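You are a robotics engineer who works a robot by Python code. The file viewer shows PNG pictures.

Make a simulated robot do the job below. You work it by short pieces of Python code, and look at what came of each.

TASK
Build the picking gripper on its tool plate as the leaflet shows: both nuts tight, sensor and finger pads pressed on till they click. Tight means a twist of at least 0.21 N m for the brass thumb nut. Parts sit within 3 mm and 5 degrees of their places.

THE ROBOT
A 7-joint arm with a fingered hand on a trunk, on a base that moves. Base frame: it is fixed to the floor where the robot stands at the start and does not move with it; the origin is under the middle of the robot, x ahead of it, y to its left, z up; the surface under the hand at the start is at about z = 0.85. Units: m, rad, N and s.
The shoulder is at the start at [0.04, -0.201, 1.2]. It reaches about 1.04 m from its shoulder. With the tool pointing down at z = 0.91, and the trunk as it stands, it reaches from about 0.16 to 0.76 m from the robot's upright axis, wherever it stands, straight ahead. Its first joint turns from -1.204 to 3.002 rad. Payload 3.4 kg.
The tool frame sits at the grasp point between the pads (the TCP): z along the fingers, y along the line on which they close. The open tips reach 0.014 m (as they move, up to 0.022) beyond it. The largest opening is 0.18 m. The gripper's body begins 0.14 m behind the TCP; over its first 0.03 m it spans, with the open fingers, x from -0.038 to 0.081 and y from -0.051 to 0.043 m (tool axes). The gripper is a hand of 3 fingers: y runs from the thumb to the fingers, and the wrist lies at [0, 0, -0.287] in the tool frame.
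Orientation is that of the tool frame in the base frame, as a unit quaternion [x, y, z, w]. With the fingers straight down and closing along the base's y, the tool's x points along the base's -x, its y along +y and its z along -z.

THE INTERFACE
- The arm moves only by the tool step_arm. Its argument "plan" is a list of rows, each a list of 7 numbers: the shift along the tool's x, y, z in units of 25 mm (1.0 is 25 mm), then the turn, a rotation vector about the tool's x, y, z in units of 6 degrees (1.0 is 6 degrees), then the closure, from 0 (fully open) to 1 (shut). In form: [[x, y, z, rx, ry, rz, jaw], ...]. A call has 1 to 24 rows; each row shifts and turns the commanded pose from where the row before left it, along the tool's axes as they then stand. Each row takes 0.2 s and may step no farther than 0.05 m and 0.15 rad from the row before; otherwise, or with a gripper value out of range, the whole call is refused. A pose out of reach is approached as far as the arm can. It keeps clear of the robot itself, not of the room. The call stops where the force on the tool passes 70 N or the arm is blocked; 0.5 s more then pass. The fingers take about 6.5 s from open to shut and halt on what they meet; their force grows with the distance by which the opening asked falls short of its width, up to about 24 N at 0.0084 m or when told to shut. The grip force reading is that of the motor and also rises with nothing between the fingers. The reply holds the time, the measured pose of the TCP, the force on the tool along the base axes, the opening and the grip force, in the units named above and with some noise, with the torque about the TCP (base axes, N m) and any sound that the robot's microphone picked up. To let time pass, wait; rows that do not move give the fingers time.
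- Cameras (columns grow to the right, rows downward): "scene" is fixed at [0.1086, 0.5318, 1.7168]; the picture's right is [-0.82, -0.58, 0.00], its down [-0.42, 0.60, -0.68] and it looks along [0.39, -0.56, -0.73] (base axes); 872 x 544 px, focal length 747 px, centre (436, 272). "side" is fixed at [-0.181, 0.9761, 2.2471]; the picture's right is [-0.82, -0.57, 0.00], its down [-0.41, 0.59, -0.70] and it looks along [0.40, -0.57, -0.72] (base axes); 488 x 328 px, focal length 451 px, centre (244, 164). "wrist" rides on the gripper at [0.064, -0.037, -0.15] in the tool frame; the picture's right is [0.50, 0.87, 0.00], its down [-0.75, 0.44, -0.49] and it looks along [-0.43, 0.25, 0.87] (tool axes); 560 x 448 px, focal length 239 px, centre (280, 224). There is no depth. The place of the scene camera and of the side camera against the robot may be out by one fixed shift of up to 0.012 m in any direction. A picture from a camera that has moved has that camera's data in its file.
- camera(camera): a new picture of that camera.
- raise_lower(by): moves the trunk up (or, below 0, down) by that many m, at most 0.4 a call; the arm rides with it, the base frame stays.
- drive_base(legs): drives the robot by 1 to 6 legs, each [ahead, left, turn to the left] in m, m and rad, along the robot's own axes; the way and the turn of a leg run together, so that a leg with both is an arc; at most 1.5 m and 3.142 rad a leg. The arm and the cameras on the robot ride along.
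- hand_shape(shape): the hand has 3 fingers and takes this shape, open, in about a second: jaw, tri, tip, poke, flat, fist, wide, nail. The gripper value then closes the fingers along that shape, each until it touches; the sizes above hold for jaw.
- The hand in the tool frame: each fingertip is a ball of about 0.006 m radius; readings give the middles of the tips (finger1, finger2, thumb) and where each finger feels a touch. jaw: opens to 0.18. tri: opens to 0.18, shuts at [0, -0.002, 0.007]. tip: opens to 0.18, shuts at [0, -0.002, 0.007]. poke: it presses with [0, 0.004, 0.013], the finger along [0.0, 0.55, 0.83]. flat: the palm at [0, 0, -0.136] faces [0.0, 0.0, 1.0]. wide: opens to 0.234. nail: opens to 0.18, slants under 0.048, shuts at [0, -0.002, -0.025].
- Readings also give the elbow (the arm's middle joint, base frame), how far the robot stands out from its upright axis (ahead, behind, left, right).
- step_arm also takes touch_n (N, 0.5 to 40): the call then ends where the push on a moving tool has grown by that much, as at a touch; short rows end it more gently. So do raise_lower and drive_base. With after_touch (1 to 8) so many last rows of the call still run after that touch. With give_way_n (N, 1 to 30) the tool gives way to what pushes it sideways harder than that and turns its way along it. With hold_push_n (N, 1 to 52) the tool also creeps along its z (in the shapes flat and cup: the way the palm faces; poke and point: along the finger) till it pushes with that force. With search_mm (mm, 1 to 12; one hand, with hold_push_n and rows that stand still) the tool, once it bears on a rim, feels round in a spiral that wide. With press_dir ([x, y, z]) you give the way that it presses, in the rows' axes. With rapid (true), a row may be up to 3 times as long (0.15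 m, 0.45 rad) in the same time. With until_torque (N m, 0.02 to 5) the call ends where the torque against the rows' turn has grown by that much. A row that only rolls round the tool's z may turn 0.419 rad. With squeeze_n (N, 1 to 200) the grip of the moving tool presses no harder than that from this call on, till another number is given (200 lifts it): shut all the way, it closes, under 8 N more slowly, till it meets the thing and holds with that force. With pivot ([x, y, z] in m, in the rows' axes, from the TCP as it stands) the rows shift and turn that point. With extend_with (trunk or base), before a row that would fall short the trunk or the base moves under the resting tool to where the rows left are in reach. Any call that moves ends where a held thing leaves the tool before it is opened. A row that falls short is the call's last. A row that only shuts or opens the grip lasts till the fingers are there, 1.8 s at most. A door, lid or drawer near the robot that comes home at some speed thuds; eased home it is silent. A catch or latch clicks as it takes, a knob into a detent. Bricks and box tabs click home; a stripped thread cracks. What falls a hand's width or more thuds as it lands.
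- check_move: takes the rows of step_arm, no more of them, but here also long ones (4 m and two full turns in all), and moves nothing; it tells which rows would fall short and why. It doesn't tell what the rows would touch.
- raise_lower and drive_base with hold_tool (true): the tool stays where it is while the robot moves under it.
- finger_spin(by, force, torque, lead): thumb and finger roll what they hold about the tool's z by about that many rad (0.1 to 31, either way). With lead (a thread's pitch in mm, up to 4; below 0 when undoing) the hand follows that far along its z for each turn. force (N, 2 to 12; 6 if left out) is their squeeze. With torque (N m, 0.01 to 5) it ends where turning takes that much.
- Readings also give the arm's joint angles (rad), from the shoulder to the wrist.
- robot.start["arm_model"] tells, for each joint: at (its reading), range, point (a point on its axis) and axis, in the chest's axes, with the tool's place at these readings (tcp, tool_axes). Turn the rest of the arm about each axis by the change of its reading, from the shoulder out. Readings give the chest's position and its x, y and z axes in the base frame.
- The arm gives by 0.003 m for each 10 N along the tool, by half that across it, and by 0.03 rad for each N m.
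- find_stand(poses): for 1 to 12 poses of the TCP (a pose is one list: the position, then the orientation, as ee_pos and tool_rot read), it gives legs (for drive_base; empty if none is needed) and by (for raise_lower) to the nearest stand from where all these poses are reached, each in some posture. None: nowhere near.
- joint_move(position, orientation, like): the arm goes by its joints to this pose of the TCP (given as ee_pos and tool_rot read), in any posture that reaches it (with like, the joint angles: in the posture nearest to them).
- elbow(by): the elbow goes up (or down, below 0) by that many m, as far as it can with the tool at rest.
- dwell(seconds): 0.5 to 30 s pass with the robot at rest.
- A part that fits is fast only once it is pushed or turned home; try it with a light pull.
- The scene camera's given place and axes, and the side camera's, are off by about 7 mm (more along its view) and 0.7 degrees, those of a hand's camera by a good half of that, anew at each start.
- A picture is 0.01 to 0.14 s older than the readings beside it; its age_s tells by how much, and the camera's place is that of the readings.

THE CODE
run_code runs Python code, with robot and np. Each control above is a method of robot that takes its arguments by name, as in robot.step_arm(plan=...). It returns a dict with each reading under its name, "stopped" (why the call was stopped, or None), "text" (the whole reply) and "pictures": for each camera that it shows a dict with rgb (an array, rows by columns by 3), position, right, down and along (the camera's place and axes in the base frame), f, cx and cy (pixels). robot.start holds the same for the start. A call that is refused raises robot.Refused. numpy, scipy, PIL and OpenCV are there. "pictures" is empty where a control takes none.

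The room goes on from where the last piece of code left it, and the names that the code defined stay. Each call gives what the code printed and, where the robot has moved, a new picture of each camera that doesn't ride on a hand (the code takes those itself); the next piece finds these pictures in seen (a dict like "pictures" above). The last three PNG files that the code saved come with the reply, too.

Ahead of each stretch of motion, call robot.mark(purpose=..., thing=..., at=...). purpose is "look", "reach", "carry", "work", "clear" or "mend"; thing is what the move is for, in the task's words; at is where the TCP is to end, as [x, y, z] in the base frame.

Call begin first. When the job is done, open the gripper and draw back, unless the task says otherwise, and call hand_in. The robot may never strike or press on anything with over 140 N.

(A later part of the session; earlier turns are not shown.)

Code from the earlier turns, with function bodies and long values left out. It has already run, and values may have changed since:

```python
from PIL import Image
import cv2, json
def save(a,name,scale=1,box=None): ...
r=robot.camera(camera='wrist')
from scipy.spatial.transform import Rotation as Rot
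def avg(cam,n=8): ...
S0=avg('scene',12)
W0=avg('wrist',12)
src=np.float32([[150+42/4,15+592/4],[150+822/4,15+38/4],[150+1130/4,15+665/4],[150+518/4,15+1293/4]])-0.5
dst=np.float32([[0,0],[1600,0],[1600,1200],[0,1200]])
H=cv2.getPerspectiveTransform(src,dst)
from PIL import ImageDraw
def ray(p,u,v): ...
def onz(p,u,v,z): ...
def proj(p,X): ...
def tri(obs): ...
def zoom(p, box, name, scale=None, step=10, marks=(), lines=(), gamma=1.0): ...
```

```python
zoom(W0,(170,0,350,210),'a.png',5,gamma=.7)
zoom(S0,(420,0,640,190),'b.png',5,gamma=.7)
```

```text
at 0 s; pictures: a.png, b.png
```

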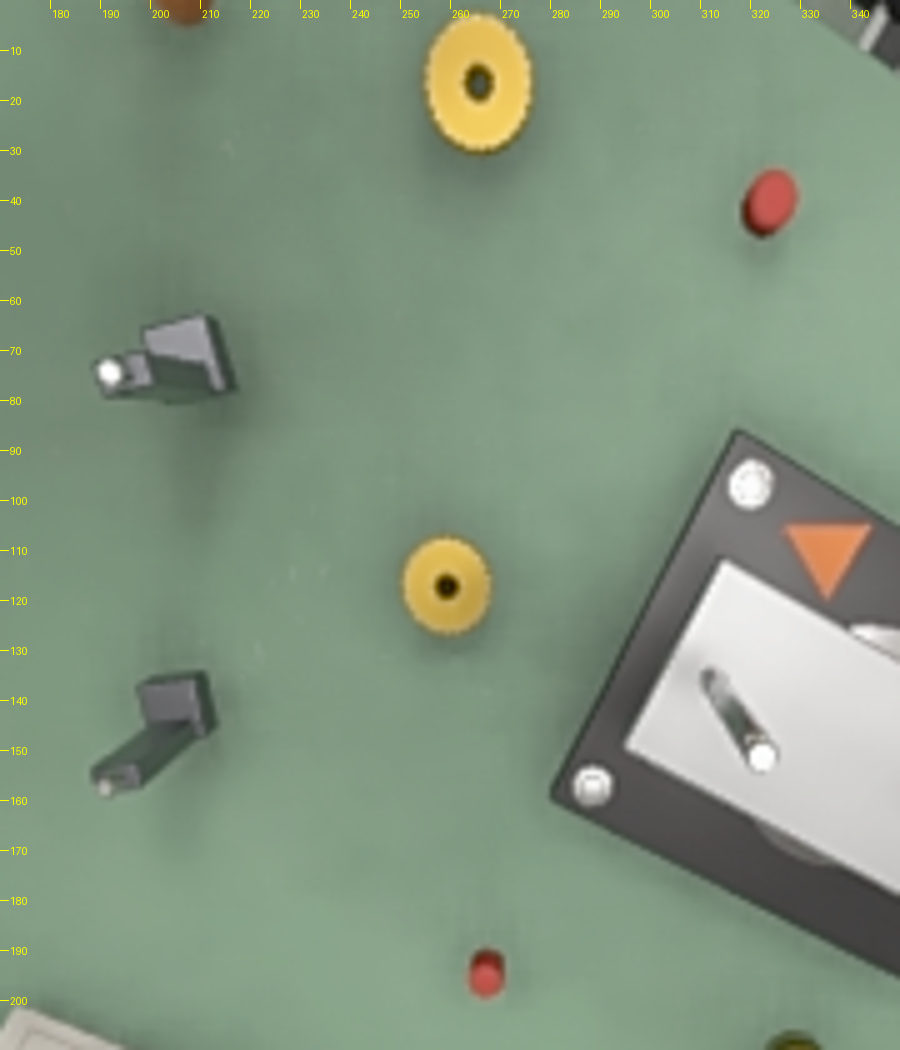

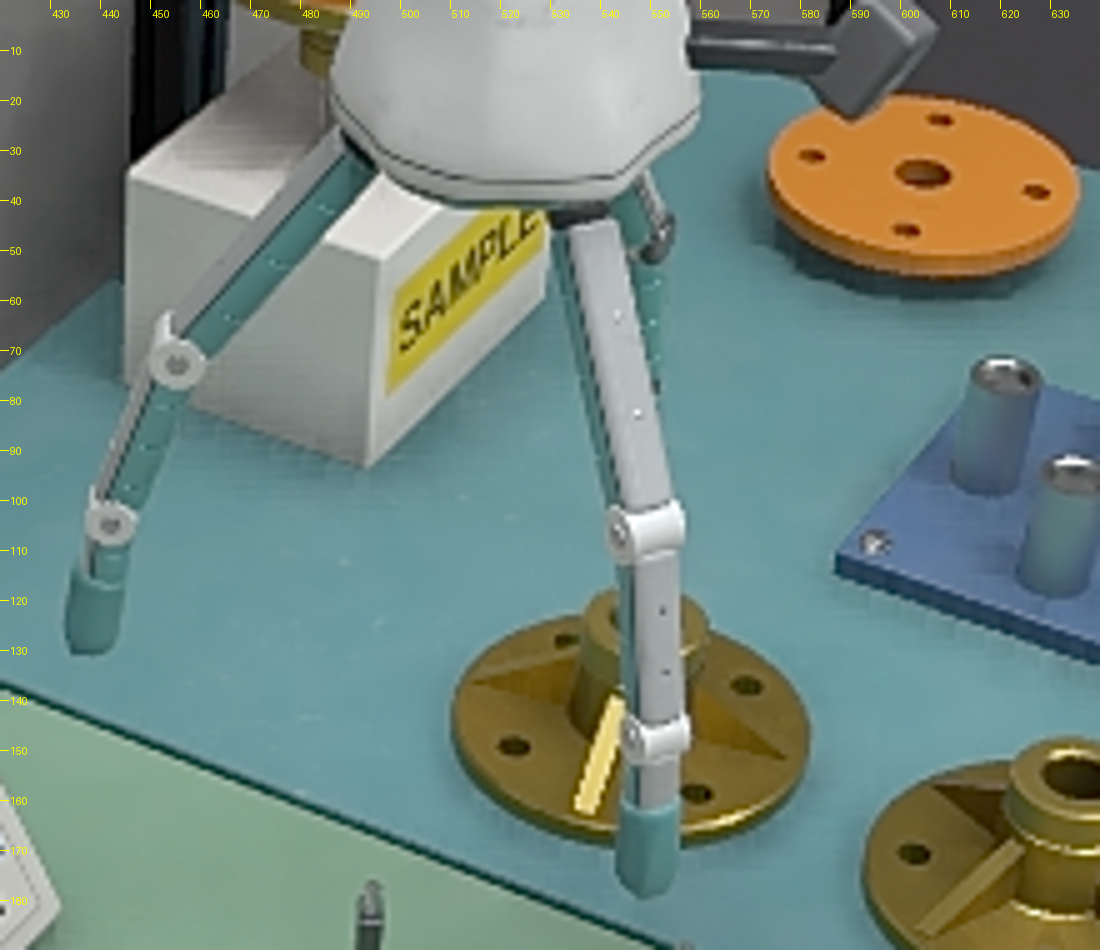

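```python
from scipy.optimize import least_squares
PICS={'S0':S0,'W0':W0}
OBS=[]
def add(pic,box,sc,d,sig=0.5):
    for k,(x,y) in d.items():
        OBS[:]=[o for o in OBS if not(o[0]==pic and o[1]==k)]
        OBS.append((pic,k,box[0]+x/sc,box[1]+y/sc,sig))
add('S0',(400,215),6,dict(sA=(449,354),sB=(808,520),sC=(524,915),sD=(146,722),pA=(533,312),pB=(743,408),pC=(447,808),pD=(220,692),rR=(641,99),rL=(379,416),bR=(609,393),bL=(364,708),t1=(763,551),t2=(763,639),t3=(670,597),padF=(187,213)))
add('W0',(270,75),7,dict(sA=(129,575),sB=(351,153),sC=(859,461),sD=(601,820),pA=(174,521),pB=(312,257),pC=(849,571),pD=(686,793),rR=(367,535),rL=(906,830),bR=(294,425),bL=(720,662),t1=(396,208),t2=(522,209),t3=(458,318)))
add('S0',(280,280),5,dict(kR=(781,412),kL=(512,721),kC=(651,562),kD=(416,711),kB=(870,423),kA=(742,350),kBb=(869,499),lR=(285,398),lC=(231,574),lL=(173,765),lA=(238,246),lB=(418,271),lCc=(265,823),lD=(63,792),gL=(861,951),gB=(1204,622),gC=(908,1035),pist=(579,66)))
add('W0',(310,100),5,dict(kR=(447,428),kL=(680,579),kC=(568,506),kD=(657,634),kB=(461,362),kA=(383,459),kBb=(418,329),lR=(309,717),lC=(445,723),lL=(580,731),lA=(180,760),lB=(203,656),lCc=(630,680),lD=(585,780),gL=(903,325),gB=(687,60),gC=(980,289),pist=(115,614),cR=(260,1044),cL=(392,1145),cA=(212,1050),cD=(373,1170)))
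add('S0',(45,335),5,dict(cR=(719,118),cL=(322,354),cA=(720,52),cD=(245,332)))
add('W0',(170,0),5,dict(nutN=(479,82),nutF=(447,586),padN=(773,199),padF=(486,979),finN=(109,371),finF=(105,788)))
add('S0',(470,165),7,dict(nutF=(329,617),nutN=(879,700),finF=(170,85),finN=(608,170)))
add('S0',(0,0),1,dict(padN=(581.7,303.0)))
def corr(p,c):
    Rm=np.array([p['right'],p['down'],p['along']]).T
    U,_,Vt=np.linalg.svd(Rm);Rm=U@Vt
    q=dict(p); q['position']=p['position']+Rm@c[:3]
    R2=Rm@Rot.from_rotvec(c[3:6]).as_matrix()
    q['right'],q['down'],q['along']=R2.T
    return q
names=sorted({o[1] for o in OBS})
for n in names:
    ob=[(PICS[o[0]],o[2],o[3]) for o in OBS if o[1]==n]
    if len(ob)>1: print(n,*tri(ob))
st=robot.start
Rt=Rot.from_quat(st['tool_rot']).as_matrix()
tips=np.array(st['ee_pos'])+np.array(st['fingertips'])@Rt.T
print(proj(S0,tips),proj(W0,tips))
```

```text
bL [ 0.4556 -0.0234  0.8888] [array([2.4, 0.9]), array([-0.7,  2.1])]
bR [ 0.4621 -0.1436  0.887 ] [array([2.6, 0.8]), array([-0.6,  2.7])]
cA [0.7783 0.2002 0.8518] [array([-0.5,  1.5]), array([2. , 2.1])]
cD [0.8097 0.3407 0.8534] [array([-0.4,  1.4]), array([2.1, 2.2])]
cL [0.7864 0.3333 0.8546] [array([-0.4,  1.3]), array([2., 2.])]
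cR [0.7598 0.2171 0.8538] [array([-0.4,  1.3]), array([1.8, 1.8])]
finF [ 0.5729 -0.2916  0.933 ] [array([-0.4,  2.2]), array([1.7, 0.9])]
finN [ 0.473  -0.3239  0.9354] [array([0.4, 4.7]), array([3.1, 0.3])]
gB [0.3281 0.0221 0.8789] [array([3.2, 0.5]), array([-1.2,  3. ])]
gC [0.3267 0.1651 0.8792] [array([2.7, 0.7]), array([-1.1,  2. ])]
gL [0.3482 0.1533 0.8792] [array([2.9, 0.9]), array([-1.1,  2.2])]
kA [0.4753 0.0263 0.8872] [array([2.7, 1.2]), array([-0.8,  2.3])]
kB [0.4339 0.0253 0.886 ] [array([2.2, 0.8]), array([-0.7,  1.9])]
kBb [0.4333 0.0248 0.8498] [array([2.5, 0.9]), array([-0.7,  2. ])]
kC [0.4546 0.0972 0.8879] [array([2.4, 1.1]), array([-0.7,  1.8])]
kD [0.4764 0.1684 0.888 ] [array([2.4, 1.2]), array([-0.7,  1.7])]
kL [0.4549 0.1566 0.8883] [array([2.2, 1.1]), array([-0.6,  1.6])]
kR [0.4546 0.0374 0.8876] [array([2.5, 1.1]), array([-0.7,  2.1])]
lA [0.6315 0.0641 0.858 ] [array([1.9, 1.5]), array([-0.5,  1.5])]
lB [0.5836 0.0398 0.8567] [array([1.9, 1.3]), array([-0.5,  1.5])]
lC [0.5575 0.1518 0.8589] [array([2.1, 1.4]), array([-0.5,  1.5])]
lCc [0.5008 0.2042 0.8589] [array([1.9, 1.1]), array([-0.5,  1.2])]
lD [0.5488 0.228  0.8593] [array([2.1, 1.4]), array([-0.5,  1.3])]
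lL [0.5308 0.2055 0.8595] [array([2.1, 1.3]), array([-0.5,  1.4])]
lR [0.5845 0.0982 0.8586] [array([1.9, 1.3]), array([-0.5,  1.4])]
nutF [ 0.4836 -0.2294  0.8615] [array([-0.3,  3.2]), array([2.9, 0.7])]
nutN [ 0.3675 -0.2785  0.8649] [array([0.2, 6. ]), array([ 4. , -0.3])]
pA [ 0.4936 -0.1563  0.8862] [array([2.1, 0.8]), array([-0.5,  2.2])]
pB [ 0.4316 -0.1592  0.8871] [array([3.1, 0.6]), array([-0.6,  3.4])]
pC [ 0.4236 -0.0109  0.8882] [array([2.7, 0.9]), array([-0.8,  2.4])]
pD [ 0.4861 -0.0079  0.8881] [array([2.3, 1.1]), array([-0.6,  2. ])]
padF [ 0.5994 -0.1529  0.8615] [array([2.2, 1.4]), array([-0.6,  2. ])]
padN [ 0.3483 -0.1945  0.8653] [array([-0.6,  5.2]), array([ 4., -0.])]
pist [ 0.5716 -0.0243  0.8957] [array([1.9, 1.2]), array([-0.5,  1.7])]
rL [ 0.4555 -0.0225  0.9923] [array([1.7, 0.7]), array([-0.6,  1.7])]
rR [ 0.462  -0.1426  0.9901] [array([1.9, 0.7]), array([-0.6,  2.4])]
sA [ 0.516  -0.1545  0.8576] [array([2.4, 1. ]), array([-0.5,  2.3])]
sB [ 0.4095 -0.1591  0.8595] [array([3.3, 0.5]), array([-0.6,  3.5])]
sC [ 0.402  -0.0132  0.8613] [array([3. , 0.8]), array([-0.9,  2.6])]
sD [ 0.508  -0.0081  0.8601] [array([2.4, 1.2]), array([-0.6,  2. ])]
t1 [ 0.4136 -0.1437  0.8592] [array([3.3, 0.6]), array([-0.6,  3.4])]
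t2 [ 0.3991 -0.1187  0.8599] [array([3.2, 0.5]), array([-0.7,  3.3])]
t3 [ 0.4251 -0.1174  0.8588] [array([3.1, 0.7]), array([-0.7,  3. ])]
[[550.7379 169.4729]
 [440.3513 123.6385]
 [549.2985  93.4573]] [[413.0708 138.5912]
 [282.0062 300.3485]
 [149.9655 139.0306]]
at 0 s; pictures: none, as the robot has not moved
```

```python
LEVEL=[['sA','sB','sC','sD'],['pA','pB','pC','pD','bL','bR'],['rL','rR'],['t1','t2','t3'],['kA','kB','kC','kD','kL','kR'],['lA','lB','lC','lCc','lD','lL','lR'],['gB','gC','gL'],['cA','cD','cL','cR'],['nutN','nutF'],['padN','padF'],['finN','finF']]
VERT=[('rL','bL'),('rR','bR'),('kB','kBb')]
KNOWN=[('S0',tips[0],549.6,172.8,1.0),('S0',tips[1],438.6,125.6,1.0)]
ZK={'kBb':(0.85,0.003)}
CS=np.zeros(6);CW=np.zeros(6);PT={}
def BA(verbose=True):
    global CS,CW,PT,DP
    cnt={}
    for o in OBS: cnt[o[1]]=cnt.get(o[1],0)+1
    names=[n for n in sorted(cnt) if cnt[n]>1]; ix={n:i for i,n in enumerate(names)}
    ob=[o for o in OBS if o[1] in ix]
    wp=sorted({o[0] for o in ob if o[0][0]=='W'}); wi={n:i for i,n in enumerate(wp)}
    X0=np.array([PT[n] if n in PT else tri([(PICS[o[0]],o[2],o[3]) for o in ob if o[1]==n])[0] for n in names])
    byp={}
    for o in ob: byp.setdefault(o[0],[]).append(o)
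    byp={k:(np.array([ix[o[1]] for o in v]),np.array([o[2:4] for o in v]),np.array([o[4] for o in v])) for k,v in byp.items()}
    nw=len(wp)
    def cam(k,x):
        if k[0]=='S': return corr(PICS[k],x[:6])
        return corr(PICS[k],x[6:12]+(x[12+6*wi[k]:18+6*wi[k]] if k in wi else 0))
    def f(x):
        X=x[12+6*nw:].reshape(-1,3);res=[]
        for k,(ii,uv,sg) in byp.items(): res.append(((proj(cam(k,x),X[ii])-uv)/sg[:,None]).ravel())
        for k,P,u,v,sg in KNOWN: res.append((proj(cam(k,x),P)-[u,v])/sg)
        res.append(x[:3]/0.008);res.append(x[3:6]/0.01);res.append(x[6:9]/0.003);res.append(x[9:12]/0.006)
        res.append((x[12:12+6*nw].reshape(-1,6)/([0.0002]*3+[0.0008]*3)).ravel())
        for L in LEVEL:
            z=np.array([X[ix[n],2] for n in L if n in ix])
            if len(z)>1: res.append((z-z.mean())/0.0002)
        for a,b in VERT:
            if a in ix and b in ix: res.append((X[ix[a],:2]-X[ix[b],:2])/0.0002)
        for n,(z,s) in ZK.items():
            if n in ix: res.append([(X[ix[n],2]-z)/s])
        return np.concatenate(res)
    s=least_squares(f,np.r_[CS,CW,np.zeros(6*nw),X0.ravel()],loss='soft_l1',x_scale=0.001)
    CS,CW=s.x[:6],s.x[6:12];X=s.x[12+6*nw:].reshape(-1,3)
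    DP={k:s.x[12+6*i:18+6*i] for k,i in wi.items()}
    PT.update({n:X[i] for n,i in ix.items()})
    cov=np.linalg.inv(s.jac.T@s.jac);sd=np.sqrt(np.diag(cov))
    print('CS',CS,sd[:6]);print('CW',CW,sd[6:12])
    for k,(ii,uv,sg) in byp.items():
        e=proj(cam(k,s.x),X[ii])-uv;en=np.linalg.norm(e,axis=1)
        print(k,'rms %.2f'%np.sqrt((en**2).mean()),[(names[i],np.round(q,1).tolist()) for i,q,m in zip(ii,e,en) if m>1])
    if verbose:
        for n,i in ix.items():
            if verbose is True or n in verbose: print(n,X[i],end='; ')
        print()
BA()
def Rz(a): return Rot.from_euler('z',a,degrees=True).as_matrix()
R0=np.array([[-1,0,0],[0,1,0],[0,0,-1.]])
def Ry(yaw): return Rz(yaw)@R0   # yaw 90: tool y = -X, tool x = -Y
def row(p0,Ra,p1,Rb,j):
    return list(Ra.T@(np.array(p1)-p0)/0.025)+list(Rot.from_matrix(Ra.T@Rb).as_rotvec()/np.radians(6))+[float(j)]
cur=robot.start
def pose(r=None):
    r=r or cur
    return np.array(r['ee_pos']),Rot.from_quat(r['tool_rot']).as_matrix()
def chk(wps):
    p,Rm=pose();rows=[]
    for q,y in wps:
        Rb=Ry(y) if np.isscalar(y) else y
        rows.append(row(p,Rm,q,Rb,0.5));p,Rm=np.array(q),Rb
    r=robot.check_move(plan=rows);print(r['text']);return r
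r=chk([([.445,.097,1.04],90),([.445,.097,.879],90),([.445,.097,1.04],90),([.45,-.083,1.04],93),([.45,-.083,.915],93),([.45,-.083,1.1],93),([.77,.275,1.05],77),([.77,.275,.864],77)])
print(r.keys())
```

```text
CS [-0.0082 -0.004  -0.0027 -0.0018  0.0113 -0.0058] [0.005  0.0041 0.0065 0.004  0.0047 0.0043]
CW [-0.0008 -0.0002  0.0034 -0.0088  0.0012 -0.0017] [0.0025 0.0016 0.0021 0.0036 0.0039 0.0049]
S0 rms 0.21 []
W0 rms 0.23 []
bL [ 0.4562 -0.0252  0.8915]; bR [ 0.4621 -0.1442  0.8915]; cA [0.775  0.1983 0.8577]; cD [0.8069 0.338  0.8578]; cL [0.7844 0.3306 0.8578]; cR [0.7574 0.2148 0.8578]; finF [ 0.5689 -0.2878  0.9434]; finN [ 0.4718 -0.321   0.9434]; gB [0.3294 0.0197 0.8798]; gC [0.328  0.1628 0.8798]; gL [0.3495 0.1511 0.8798]; kA [0.4758 0.0242 0.8898]; kB [0.4342 0.0229 0.8898]; kBb [0.4342 0.0228 0.852 ]; kC [0.4553 0.0949 0.8898]; kD [0.4771 0.1662 0.8898]; kL [0.4556 0.1543 0.8898]; kR [0.4553 0.0352 0.8898]; lA [0.6304 0.0621 0.8616]; lB [0.5823 0.038  0.8615]; lC [0.5574 0.1496 0.8616]; lCc [0.5008 0.202  0.8615]; lD [0.5489 0.2258 0.8616]; lL [0.531  0.2033 0.8616]; lR [0.5839 0.096  0.8616]; nutF [ 0.4828 -0.2288  0.8683]; nutN [ 0.3682 -0.2789  0.8683]; pA [ 0.493  -0.157   0.8915]; pB [ 0.4319 -0.1602  0.8915]; pC [ 0.4243 -0.013   0.8914]; pD [ 0.4863 -0.01    0.8915]; padF [ 0.597  -0.153   0.8683]; padN [ 0.3492 -0.1957  0.8683]; pist [ 0.5707 -0.026   0.8999]; rL [ 0.4562 -0.0252  0.9946]; rR [ 0.4621 -0.1442  0.9945]; sA [ 0.5149 -0.1549  0.8637]; sB [ 0.41   -0.1602  0.8637]; sC [ 0.4028 -0.0153  0.8637]; sD [ 0.5079 -0.01    0.8637]; t1 [ 0.4141 -0.145   0.863 ]; t2 [ 0.3998 -0.1202  0.863 ]; t3 [ 0.4255 -0.1188  0.863 ]; 
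would fall short: row 7, 8 (row 7: joint 2 at its end (1 is at the shoulder); short by 0.151 m and 0.087 rad; no clear posture reaches the last pose from here; it does with the base 0.141 m ahead and 0.141 to the left; with extend_with the robot looks for a place from which the rows are in reach)
fingertips at the last pose, as now bent (base frame): [[0.703, 0.205, 0.859], [0.74, 0.366, 0.859], [0.862, 0.253, 0.859]]
dict_keys(['stopped', 'text', 'would fall short', 'fingertips at the last pose, as now bent (base frame)', 'pictures'])
at 0 s; pictures: scene, side
```

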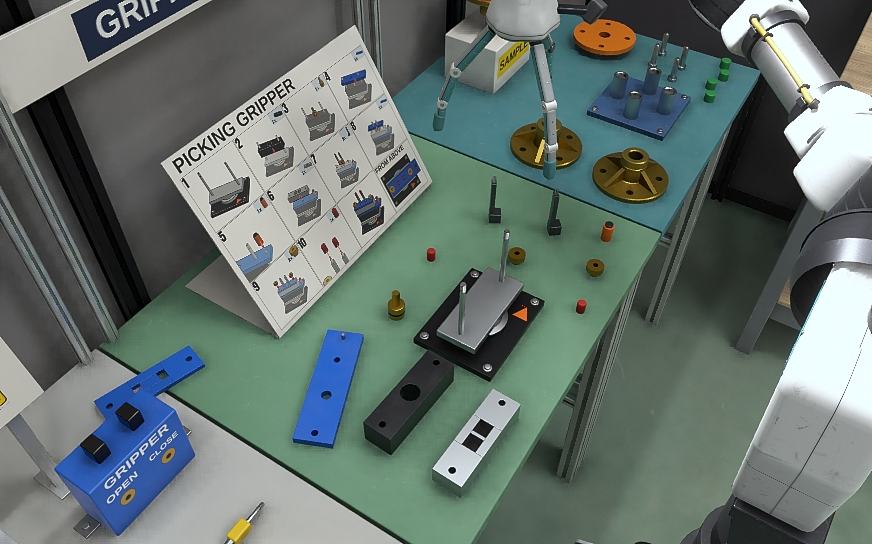

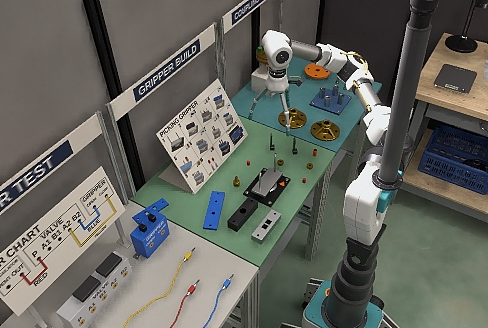

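```python
from scipy.spatial.transform import Slerp
JAW=0.0
LOG=[]
def yawof(Rm): return np.degrees(np.arctan2(-Rm[0,1],Rm[1,1]))
def show(r):
    p,Rm=pose(r)
    print('t',r['clock'],'pos',p,'yaw %.2f'%yawof(Rm),'z',Rm[:2,2],'F',r['contact_force'],'T',r['wrist_torque'],'open',r['opening'],'grip',r['grasp_force'],'stop',r['stopped'])
    print('   tips',r['fingertips'],'q',r['joint angles'])
    for k,v in r.items():
        if k not in robot.start.keys() and k!='taken': print('   ',k,':',v)
def do(r):
    global cur
    cur=r;LOG.append({k:v for k,v in r.items() if k!='pictures'});show(r);return r
def step(rows,**kw):
    global JAW
    r=robot.step_arm(plan=[[float(x) for x in w] for w in rows],**kw);JAW=rows[-1][6]
    return do(r)
def path(p0,Ra,pts,Rb,jaw,vmax=0.04,wmax=0.13,rad=0.04,rs=(0,1),nmin=1):
    P=[np.array(p0,float)]+[np.array(q,float) for q in pts];Q=[P[0]]
    for i in range(1,len(P)-1):
        a,b,c=P[i-1],P[i],P[i+1];la,lc=np.linalg.norm(a-b),np.linalg.norm(c-b)
        A=b+(a-b)/la*min(rad,la/2);C=b+(c-b)/lc*min(rad,lc/2)
        Q+=[(1-t)**2*A+2*t*(1-t)*b+t*t*C for t in np.linspace(0,1,12)]
    Q=np.array(Q+[P[-1]]);s=np.r_[0,np.cumsum(np.linalg.norm(np.diff(Q,axis=0),axis=1)+1e-9)];L=s[-1]
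    rv=Rot.from_matrix(Ra.T@Rb).as_rotvec()
    for n in range(nmin,200):
        w=np.minimum(np.minimum(np.arange(n)+1,n-np.arange(n))/3.,1);u=np.cumsum(w)/w.sum()
        a=np.clip((u-rs[0])/(rs[1]-rs[0]),0,1)
        if w.max()/w.sum()*L<=vmax and np.diff(np.r_[0,a]).max()*np.linalg.norm(rv)<=wmax: break
    rows=[];p,Rm=P[0],Ra
    for ui,ai in zip(u,a):
        q=np.array([np.interp(ui*L,s,Q[:,k]) for k in range(3)]);R2=Ra@Rot.from_rotvec(rv*ai).as_matrix()
        rows.append(row(p,Rm,q,R2,jaw(ui) if callable(jaw) else jaw));p,Rm=q,R2
    return rows
def go(pts,yaw=None,jaw=None,vmax=0.04,wmax=0.13,rad=0.04,rs=(0,1),nmin=1,pre=(),post=(),**kw):
    if np.isscalar(pts[0]): pts=[pts]
    p,Ra=pose();Rb=Ra if yaw is None else (Ry(yaw) if np.isscalar(yaw) else yaw)
    rows=list(pre)+path(p,Ra,pts,Rb,JAW if jaw is None else jaw,vmax,wmax,rad,rs,nmin)+list(post)
    while rows:
        r=step(rows[:24],**kw);rows=rows[24:]
        if r['stopped']: break
    print('   err mm',(pose()[0]-pts[-1])*1000)
    return r
def J(o): return 1-o/0.18
def snap(name,n=6):
    PICS[name]=avg('wrist' if name[0]=='W' else 'scene',n);PICS[name]['r']=LOG[-1];return cam(name)
def cam(name):
    return corr(PICS[name],CS) if name[0]=='S' else corr(PICS[name],CW+DP.get(name,0))
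robot.mark(purpose='reach',thing='black cylinder block',at=[0.446,0.095,0.879])
r=go([[0.446,0.095,1.09],[0.446,0.095,1.0]],90,J(0.09),rad=0.06)
print(r['text'])
w=snap('W1')
zoom(w,(0,0,560,448),'a.png',2.2,step=50,marks=list(PT.values()))
```

```text
t 4.4 pos [0.4441 0.0967 1.0021] yaw 89.76 z [-0.0028 -0.0028] F [-0.1, -0.2, -0.9] T [-0.01, 0.0, -0.01] open 0.0901 grip 0.0 stop None
   tips [[0.0453, 0.0253, 0.0077], [-0.0451, 0.0263, 0.0071], [0.0006, -0.0506, 0.0081]] q [1.796, 0.227, -1.529, 1.625, -1.414, 1.642, 1.412]
    joints allow a turn about the tool's z of : [1.571, -4.363]
   err mm [-1.9  1.7  2.1]
clock: 4.4
ee_pos: [0.4441, 0.0967, 1.0021]
tool_rot: [-0.706, 0.709, 0.0, -0.002]
contact_force: [-0.1, -0.2, -0.9]
wrist_torque: [-0.01, 0.0, -0.01]
opening: 0.0901
grasp_force: 0.0
shape: jaw
fingertips: [[0.0453, 0.0253, 0.0077], [-0.0451, 0.0263, 0.0071], [0.0006, -0.0506, 0.0081]]
joint angles: [1.796, 0.227, -1.529, 1.625, -1.414, 1.642, 1.412]
elbow: [0.4176, -0.257, 1.2625]
joints allow a turn about the tool's z of: [1.571, -4.363]
trunk travel left (down, up): [-0.307, 0.235]
robot x, y, heading: [-0.0015, -0.0005, 0.004]
stands out: [0.553, 0.255, 0.238, 0.32]
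chest position: [0.0241, -0.0021, 1.2012]
chest axes: [[0.9976, 0.0001, -0.0692], [0.0, 1.0, 0.002], [0.0692, -0.002, 0.9976]]
at 4 s; pictures: scene, side, a.png
```

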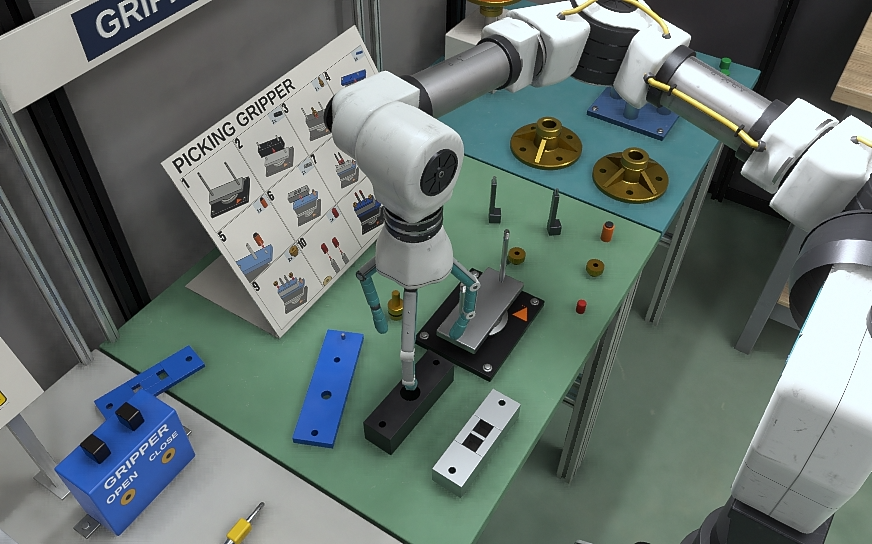

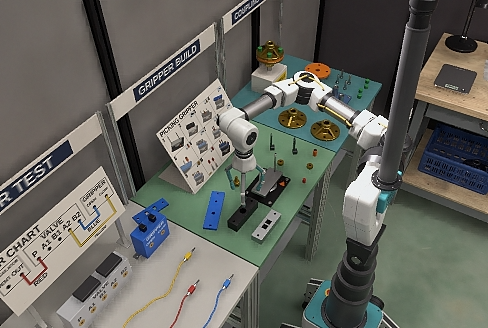

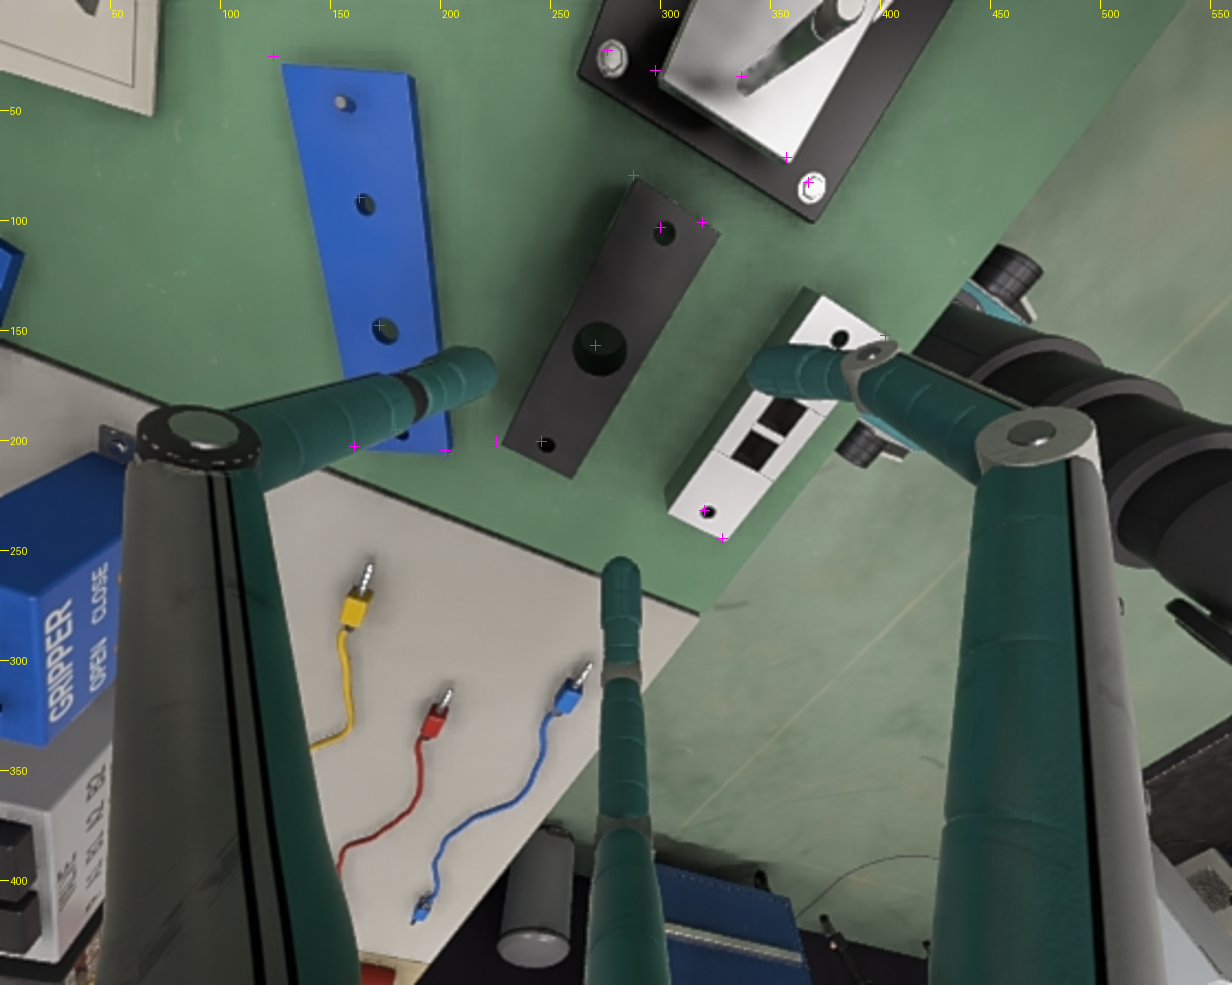

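```python
zoom(w,(115,0,415,255),'a.png',5,gamma=.6)
```

```text
at 4 s; pictures: a.png
```

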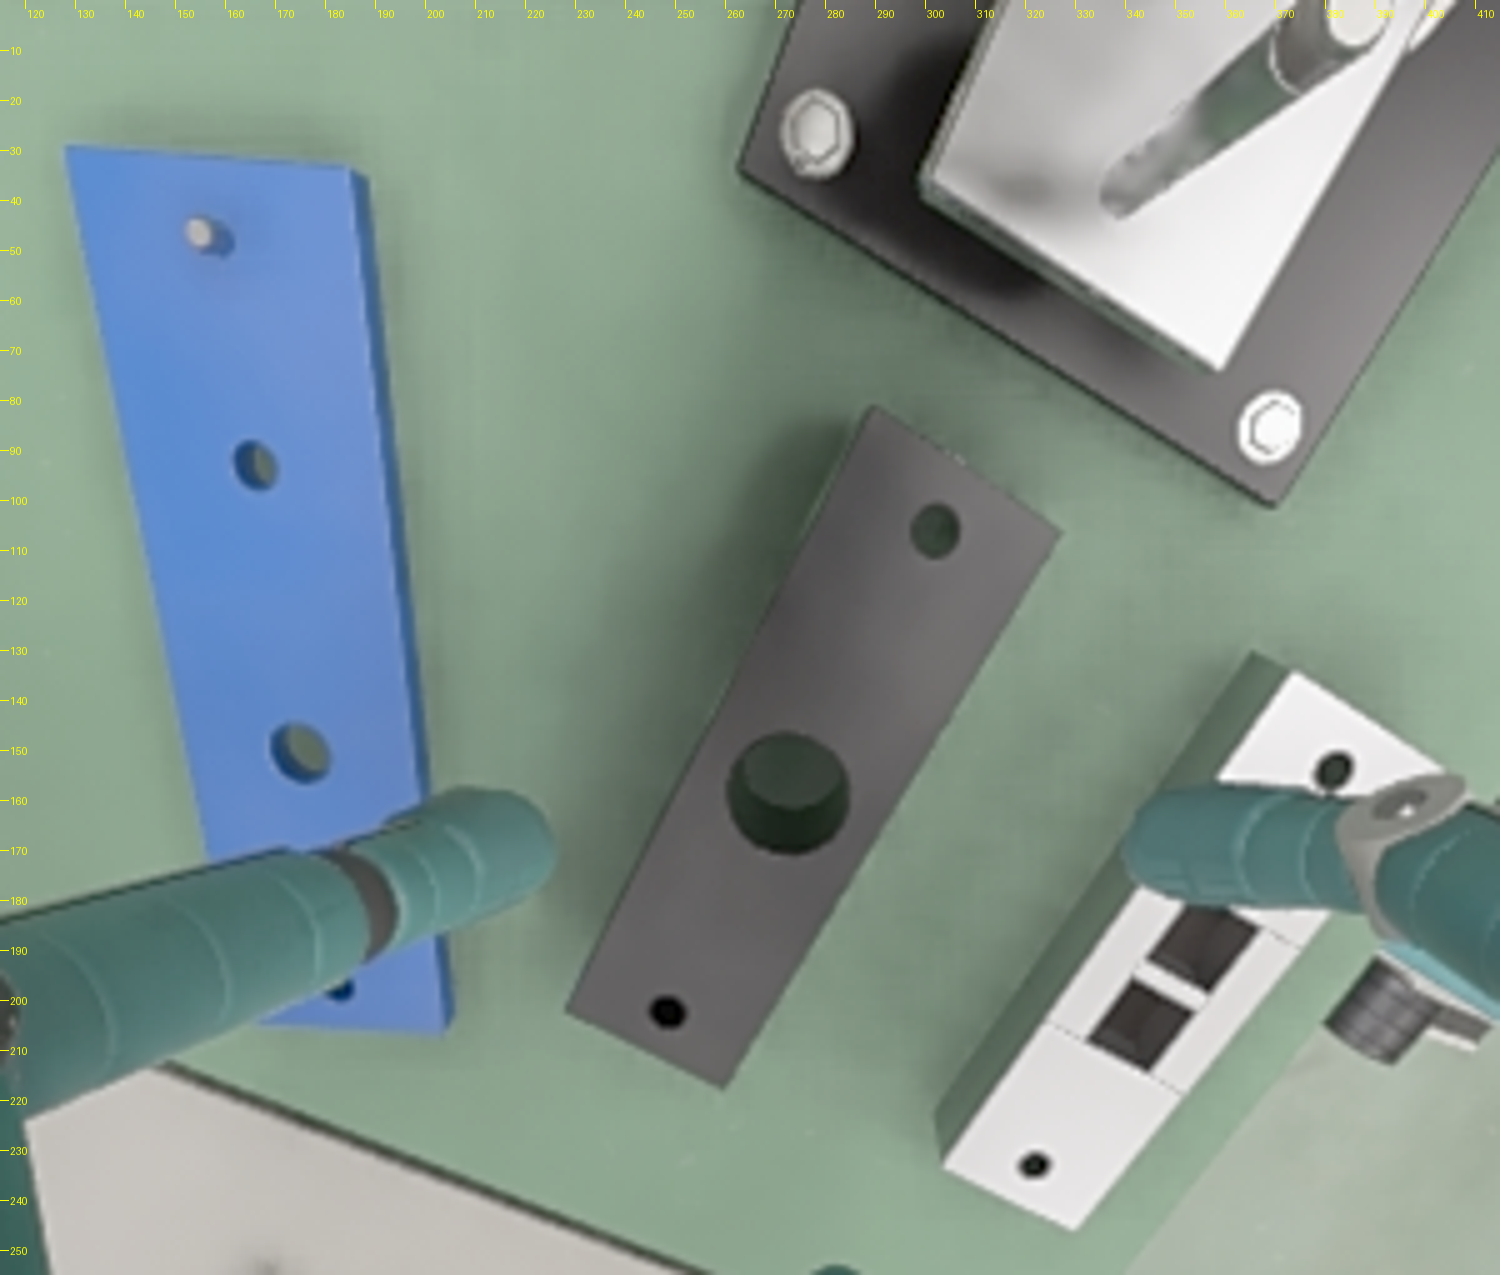

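```python
add('W1',(115,0),5,dict(sD=(815,130),sC=(1273,427),pD=(931,179),pC=(1221,371),bL=(1122,194),rL=(1356,14),lA=(64,145),lB=(350,168),lR=(255,465),lC=(301,752),lCc=(444,1035),lP=(199,233),kA=(873,404),kB=(1064,533),kR=(935,530),kC=(789,793),kL=(668,1012),kD=(565,1011),kCc=(724,1090),gA=(1294,670),gAb=(1253,650),gR=(1334,770),gL=(1034,1165),gD=(942,1166),gC=(1075,1231),gDb=(934,1115)),0.4)
add('S0',(280,280),5,dict(kCc=(553,797),gA=(1067,543),gR=(1109,614),gD=(761,944),gDb=(761,1000),lP=(315,272)))
OBS[:]=[o for o in OBS if not(o[1] in('kB','kBb') and o[0]!='W1')]
LEVEL[4].append('kCc');LEVEL[6]+=['gA','gR','gD'];ZK={'gDb':(0.85,0.003)}
BA()
s1=snap('S1')
def tipsw(r=None):
    r=r or cur;p,Rm=pose(r);return p+np.array(r['fingertips'])@Rm.T
zoom(s1,(340,250,500,410),'a.png',5,marks=list(tipsw()))
zoom(cam('W1'),(180,140,390,300),'b.png',4,marks=list(tipsw()))
```

```text
CS [-0.0038 -0.0032 -0.0061 -0.0017  0.0083 -0.0095] [0.0043 0.0035 0.0038 0.0034 0.0042 0.0037]
CW [-0.0014 -0.0015  0.0022 -0.0097  0.0037 -0.0055] [0.0014 0.0013 0.0011 0.002  0.0029 0.0047]
S0 rms 0.25 []
W0 rms 0.31 [('kA', [-1.0, 0.6])]
W1 rms 0.17 []
bL [ 0.4541 -0.0253  0.8911]; bR [ 0.4609 -0.145   0.8911]; cA [0.7729 0.2001 0.8573]; cD [0.8043 0.3405 0.8573]; cL [0.7817 0.3329 0.8574]; cR [0.7553 0.2167 0.8573]; finF [ 0.5685 -0.2883  0.9432]; finN [ 0.4714 -0.3221  0.9432]; gA [0.3707 0.019  0.879 ]; gB [0.327  0.0188 0.8791]; gC [0.3247 0.1624 0.8791]; gD [0.3679 0.1632 0.879 ]; gDb [0.3674 0.1635 0.8505]; gL [0.3466 0.1505 0.8791]; gR [0.3489 0.0309 0.879 ]; kA [0.4749 0.0231 0.8892]; kC [0.4532 0.0943 0.8892]; kCc [0.4312 0.166  0.8893]; kD [0.4743 0.1663 0.8893]; kL [0.4529 0.1543 0.8893]; kR [0.4535 0.0349 0.8893]; lA [0.6285 0.0629 0.8612]; lB [0.5806 0.0389 0.8612]; lC [0.5548 0.1502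 0.8612]; lCc [0.4983 0.2031 0.8612]; lD [0.5461 0.2266 0.8612]; lL [0.5283 0.2039 0.8612]; lP [0.5986 0.0624 0.8711]; lR [0.5817 0.0969 0.8612]; nutF [ 0.482  -0.2296  0.868 ]; nutN [ 0.3675 -0.2804  0.868 ]; pA [ 0.492  -0.1576  0.8911]; pB [ 0.4307 -0.1611  0.8911]; pC [ 0.4225 -0.0136  0.891 ]; pD [ 0.484  -0.0103  0.8911]; padF [ 0.5962 -0.153   0.8679]; padN [ 0.348  -0.1971  0.8678]; pist [ 0.5692 -0.0258  0.8995]; rL [ 0.4541 -0.0253  0.9945]; rR [ 0.4609 -0.145   0.9944]; sA [ 0.5139 -0.1554  0.8632]; sB [ 0.4088 -0.1611  0.8632]; sC [ 0.4006 -0.0161  0.8632]; sD [ 0.5065 -0.0101  0.8632]; t1 [ 0.4128 -0.1459  0.8625]; t2 [ 0.3984 -0.1212  0.8625]; t3 [ 0.4241 -0.1196  0.8625];
at 4 s; pictures: a.png, b.png
```

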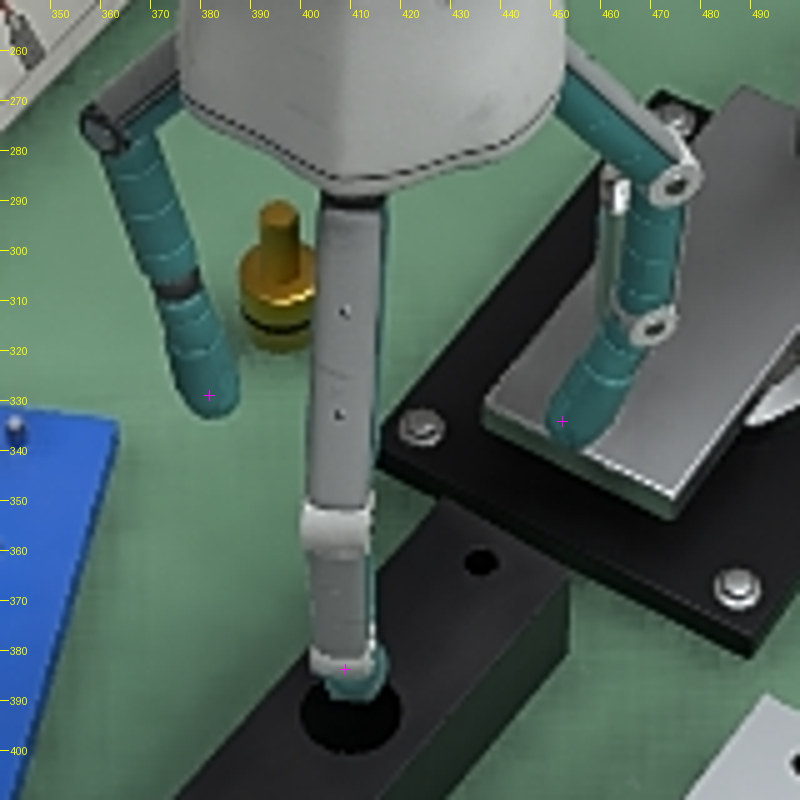

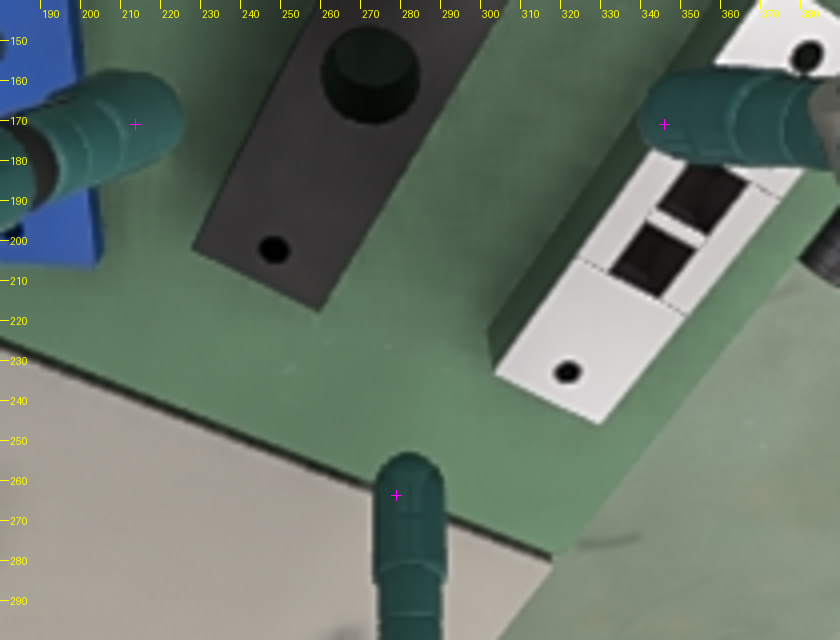

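```python
PICS['W0']['r']=robot.start
def camtool(p,r):
    e,Rm=pose(r);return Rm.T@(p['position']-e),Rm.T@p['right'],Rm.T@p['along']
for k in ['W0','W1']: print(camtool(PICS[k],PICS[k]['r']))
print(camtool(robot.start['pictures']['wrist'],robot.start))
print(cur['pictures'].keys())
for k,p in cur['pictures'].items():
    if k=='wrist': print(camtool(p,cur))
for i in range(6):
    p=robot.camera(camera='wrist')['pictures']['wrist'];print(p['position'],p['right'],p['along'],p['age_s'])
```

```text
(array([ 0.0651, -0.0389, -0.1511]), array([ 0.4965,  0.8681, -0.0013]), array([-0.427 ,  0.2456,  0.8703]))
(array([ 0.0661, -0.0364, -0.1498]), array([ 0.4999,  0.8661, -0.0001]), array([-0.4278,  0.2471,  0.8695]))
(array([ 0.0651, -0.0389, -0.1511]), array([ 0.4965,  0.8681, -0.0013]), array([-0.427 ,  0.2456,  0.8703]))
dict_keys([])
[0.4806 0.0309 1.152 ] [-0.8682 -0.4962  0.004 ] [-0.2477  0.4264 -0.87  ] 0.024
[0.4806 0.0309 1.152 ] [-0.8682 -0.4962  0.004 ] [-0.2477  0.4264 -0.87  ] 0.024
[0.4806 0.0309 1.152 ] [-0.8682 -0.4962  0.004 ] [-0.2477  0.4264 -0.87  ] 0.024
[0.4806 0.0309 1.152 ] [-0.8682 -0.4962  0.004 ] [-0.2477  0.4264 -0.87  ] 0.024
[0.4806 0.0309 1.152 ] [-0.8682 -0.4962  0.004 ] [-0.2477  0.4264 -0.87  ] 0.024
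[0.4806 0.0309 1.152 ] [-0.8682 -0.4962  0.004 ] [-0.2477  0.4264 -0.87  ] 0.024
at 4 s; pictures: none, as the robot has not moved
```

```python
for i in range(2):
    r=do(robot.dwell(seconds=0.5))
    p=robot.camera(camera='wrist')['pictures']['wrist'];print(p['position'],p['right'],p['along'],p['age_s']);print(camtool(p,r))
r=robot.check_move(plan=[[0,0,0,0,0,0,JAW]]);print(r['text']);print(tipsw())
```

```text
t 4.9 pos [0.4441 0.0969 1.0022] yaw 89.76 z [-0.0028 -0.0028] F [-0.3, -0.9, 1.0] T [0.01, -0.01, 0.03] open 0.0901 grip 0.1 stop None
   tips [[0.0453, 0.0253, 0.0077], [-0.0451, 0.0263, 0.0071], [0.0006, -0.0506, 0.0081]] q [1.796, 0.227, -1.529, 1.625, -1.414, 1.642, 1.412]
    mean force : [0.18, 0.54, 0.1]
[0.4806 0.031  1.1521] [-0.8682 -0.4962  0.0039] [-0.2476  0.4265 -0.8699] 0.035
(array([ 0.0662, -0.0364, -0.1498]), array([ 0.4999,  0.8661, -0.    ]), array([-0.4279,  0.247 ,  0.8694]))
t 5.4 pos [0.4441 0.0969 1.0021] yaw 89.84 z [-0.0028 -0.0028] F [0.8, -0.1, 0.2] T [0.0, -0.01, 0.02] open 0.0901 grip 0.0 stop None
   tips [[0.0453, 0.0253, 0.0077], [-0.0451, 0.0263, 0.0071], [0.0006, -0.0506, 0.0081]] q [1.796, 0.227, -1.529, 1.625, -1.414, 1.642, 1.412]
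    mean force : [0.2, -0.33, 0.38]
[0.4806 0.031  1.152 ] [-0.8681 -0.4964  0.0039] [-0.2477  0.4265 -0.8699] 0.045
(array([ 0.0662, -0.0363, -0.1498]), array([ 0.4989,  0.8667, -0.    ]), array([-0.4283,  0.2464,  0.8694]))
every row is in reach
fingertips at the last pose, as now bent (base frame): [[0.418, 0.05, 0.995], [0.418, 0.14, 0.995], [0.495, 0.095, 0.994]]
[[0.4187 0.0517 0.9946]
 [0.4179 0.1421 0.9949]
 [0.4947 0.0961 0.9939]]
at 5 s; pictures: scene, side
```

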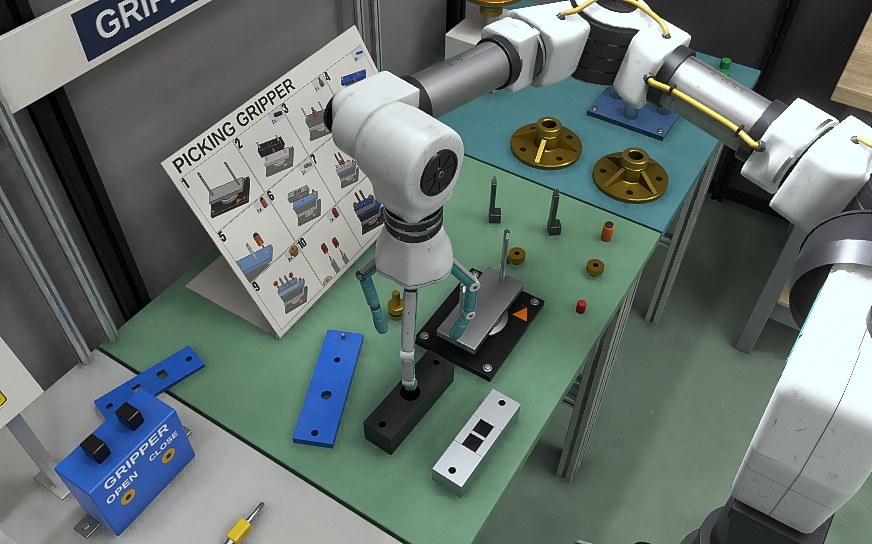

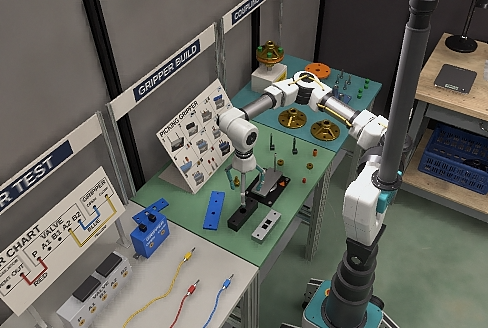

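```python
al=np.array([-0.4279,0.2470,0.8694]);al/=np.linalg.norm(al);ri=np.array([0.5,np.sqrt(.75),0]);RCT=np.array([ri,np.cross(al,ri),al]).T;PCT=np.array([0.064,-0.03695,-0.15])
def posecam(p):
    M=np.array([p['right'],p['down'],p['along']]).T@RCT.T;U,_,Vt=np.linalg.svd(M);M=U@Vt
    return p['position']-M@PCT,M
def pose(r=None):
    r=r or cur
    return r['P'].copy(),r['R'].copy()
KEYS=set(robot.start.keys())|{'P','R','taken',"joints allow a turn about the tool's z of"}
def show(r):
    p,Rm=pose(r)
    print('t',r['clock'],'pos',p,'yaw %.2f'%yawof(Rm),'z',Rm[:2,2],'F',r['contact_force'],'T',r['wrist_torque'],'open',r['opening'],'grip',r['grasp_force'],'stop',r['stopped'])
    print('   tips',r['fingertips'],'q',r['joint angles'],'ee-',np.round((r['ee_pos']-p)*1000,1))
    for k,v in r.items():
        if k not in KEYS: print('   ',k,':',v)
def do(r):
    global cur
    r=dict(r);r['P'],r['R']=posecam(robot.camera(camera='wrist')['pictures']['wrist'])
    cur=r;LOG.append({k:v for k,v in r.items() if k!='pictures'});show(r);return r
do(cur)
for k in ['W0','W1']:
    rr=dict(PICS[k]['r']);rr['P'],rr['R']=posecam(PICS[k]);PICS[k]['r']=rr
t0=tipsw(PICS['W0']['r']);t1=tipsw(PICS['W1']['r'])
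print(proj(cam('W1'),t1),proj(cam('S0'),t1),proj(cam('S0'),t0))
KNOWN=[('S0',t0[0],549.6,172.8,np.array([.7,1.5])),('S0',t0[1],438.6,125.6,np.array([.7,1.5])),('S0',t1[2],382.2,328,np.array([.7,1.5])),('S0',t1[0],454.8,334,np.array([.7,1.5])),('S0',t1[1],411,384,np.array([.7,1.5])),
 ('W1',t1[1],282.2,262,np.array([.6,3])),('W1',(t1[0]+t1[2])/2,282.8,169.3,np.array([.6,2]))]
BA(['kR','kL','kC','rL','rR','gDb'])
```

```text
t 5.4 pos [0.4435 0.0947 1.0019] yaw 89.76 z [-0.0029 -0.0028] F [0.8, -0.1, 0.2] T [0.0, -0.01, 0.02] open 0.0901 grip 0.0 stop None
   tips [[0.0453, 0.0253, 0.0077], [-0.0451, 0.0263, 0.0071], [0.0006, -0.0506, 0.0081]] q [1.796, 0.227, -1.529, 1.625, -1.414, 1.642, 1.412] ee- [0.6 2.2 0.2]
    mean force : [0.2, -0.33, 0.38]
[[348.8103 168.824 ]
 [280.917  262.3   ]
 [216.0432 168.9517]] [[453.8109 333.6096]
 [410.486  382.9879]
 [383.2404 328.408 ]] [[549.2774 171.5423]
 [440.1251 124.622 ]
 [548.6358  95.9221]]
CS [-0.0067 -0.0035 -0.0057 -0.001   0.0116 -0.0051] [0.0029 0.0033 0.0027 0.0033 0.003  0.0023]
CW [-0.0016 -0.002   0.0012 -0.0095  0.0014 -0.0006] [0.0006 0.001  0.0011 0.0019 0.0022 0.0026]
S0 rms 0.25 []
W0 rms 0.31 [('kA', [-1.0, 0.6])]
W1 rms 0.17 []
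gDb [0.3687 0.1633 0.851 ]; kC [0.454  0.0937 0.8899]; kL [0.4541 0.1536 0.8899]; kR [0.454  0.0343 0.8899]; rL [ 0.4543 -0.0259  0.995 ]; rR [ 0.4605 -0.1457  0.995 ];
at 5 s; pictures: none, as the robot has not moved
```

```python
robot.mark(purpose='reach',thing='black cylinder block',at=[0.445,0.094,0.883])
go([0.445,0.094,0.883],90,J(0.085),vmax=0.025)
w=snap('W2')
zoom(w,(130,0,430,300),'a.png',4,gamma=.6,marks=[PT[k] for k in ['kR','kL','kC','kA','kD','kCc']])
```

```text
t 7.9 pos [0.4455 0.0922 0.8843] yaw 90.17 z [0.0029 0.0036] F [0.3, 0.3, 0.0] T [0.02, -0.01, 0.0] open 0.0844 grip 0.1 stop None
   tips [[0.0423, 0.0242, 0.0067], [-0.0412, 0.024, 0.007], [0.0001, -0.0489, 0.0075]] q [1.637, 0.236, -1.642, 1.653, -1.58, 1.496, 1.414] ee- [ 0.   2.1 -1.4]
   err mm [ 0.4981 -1.7665  1.3247]
at 8 s; pictures: scene, side, a.png
```

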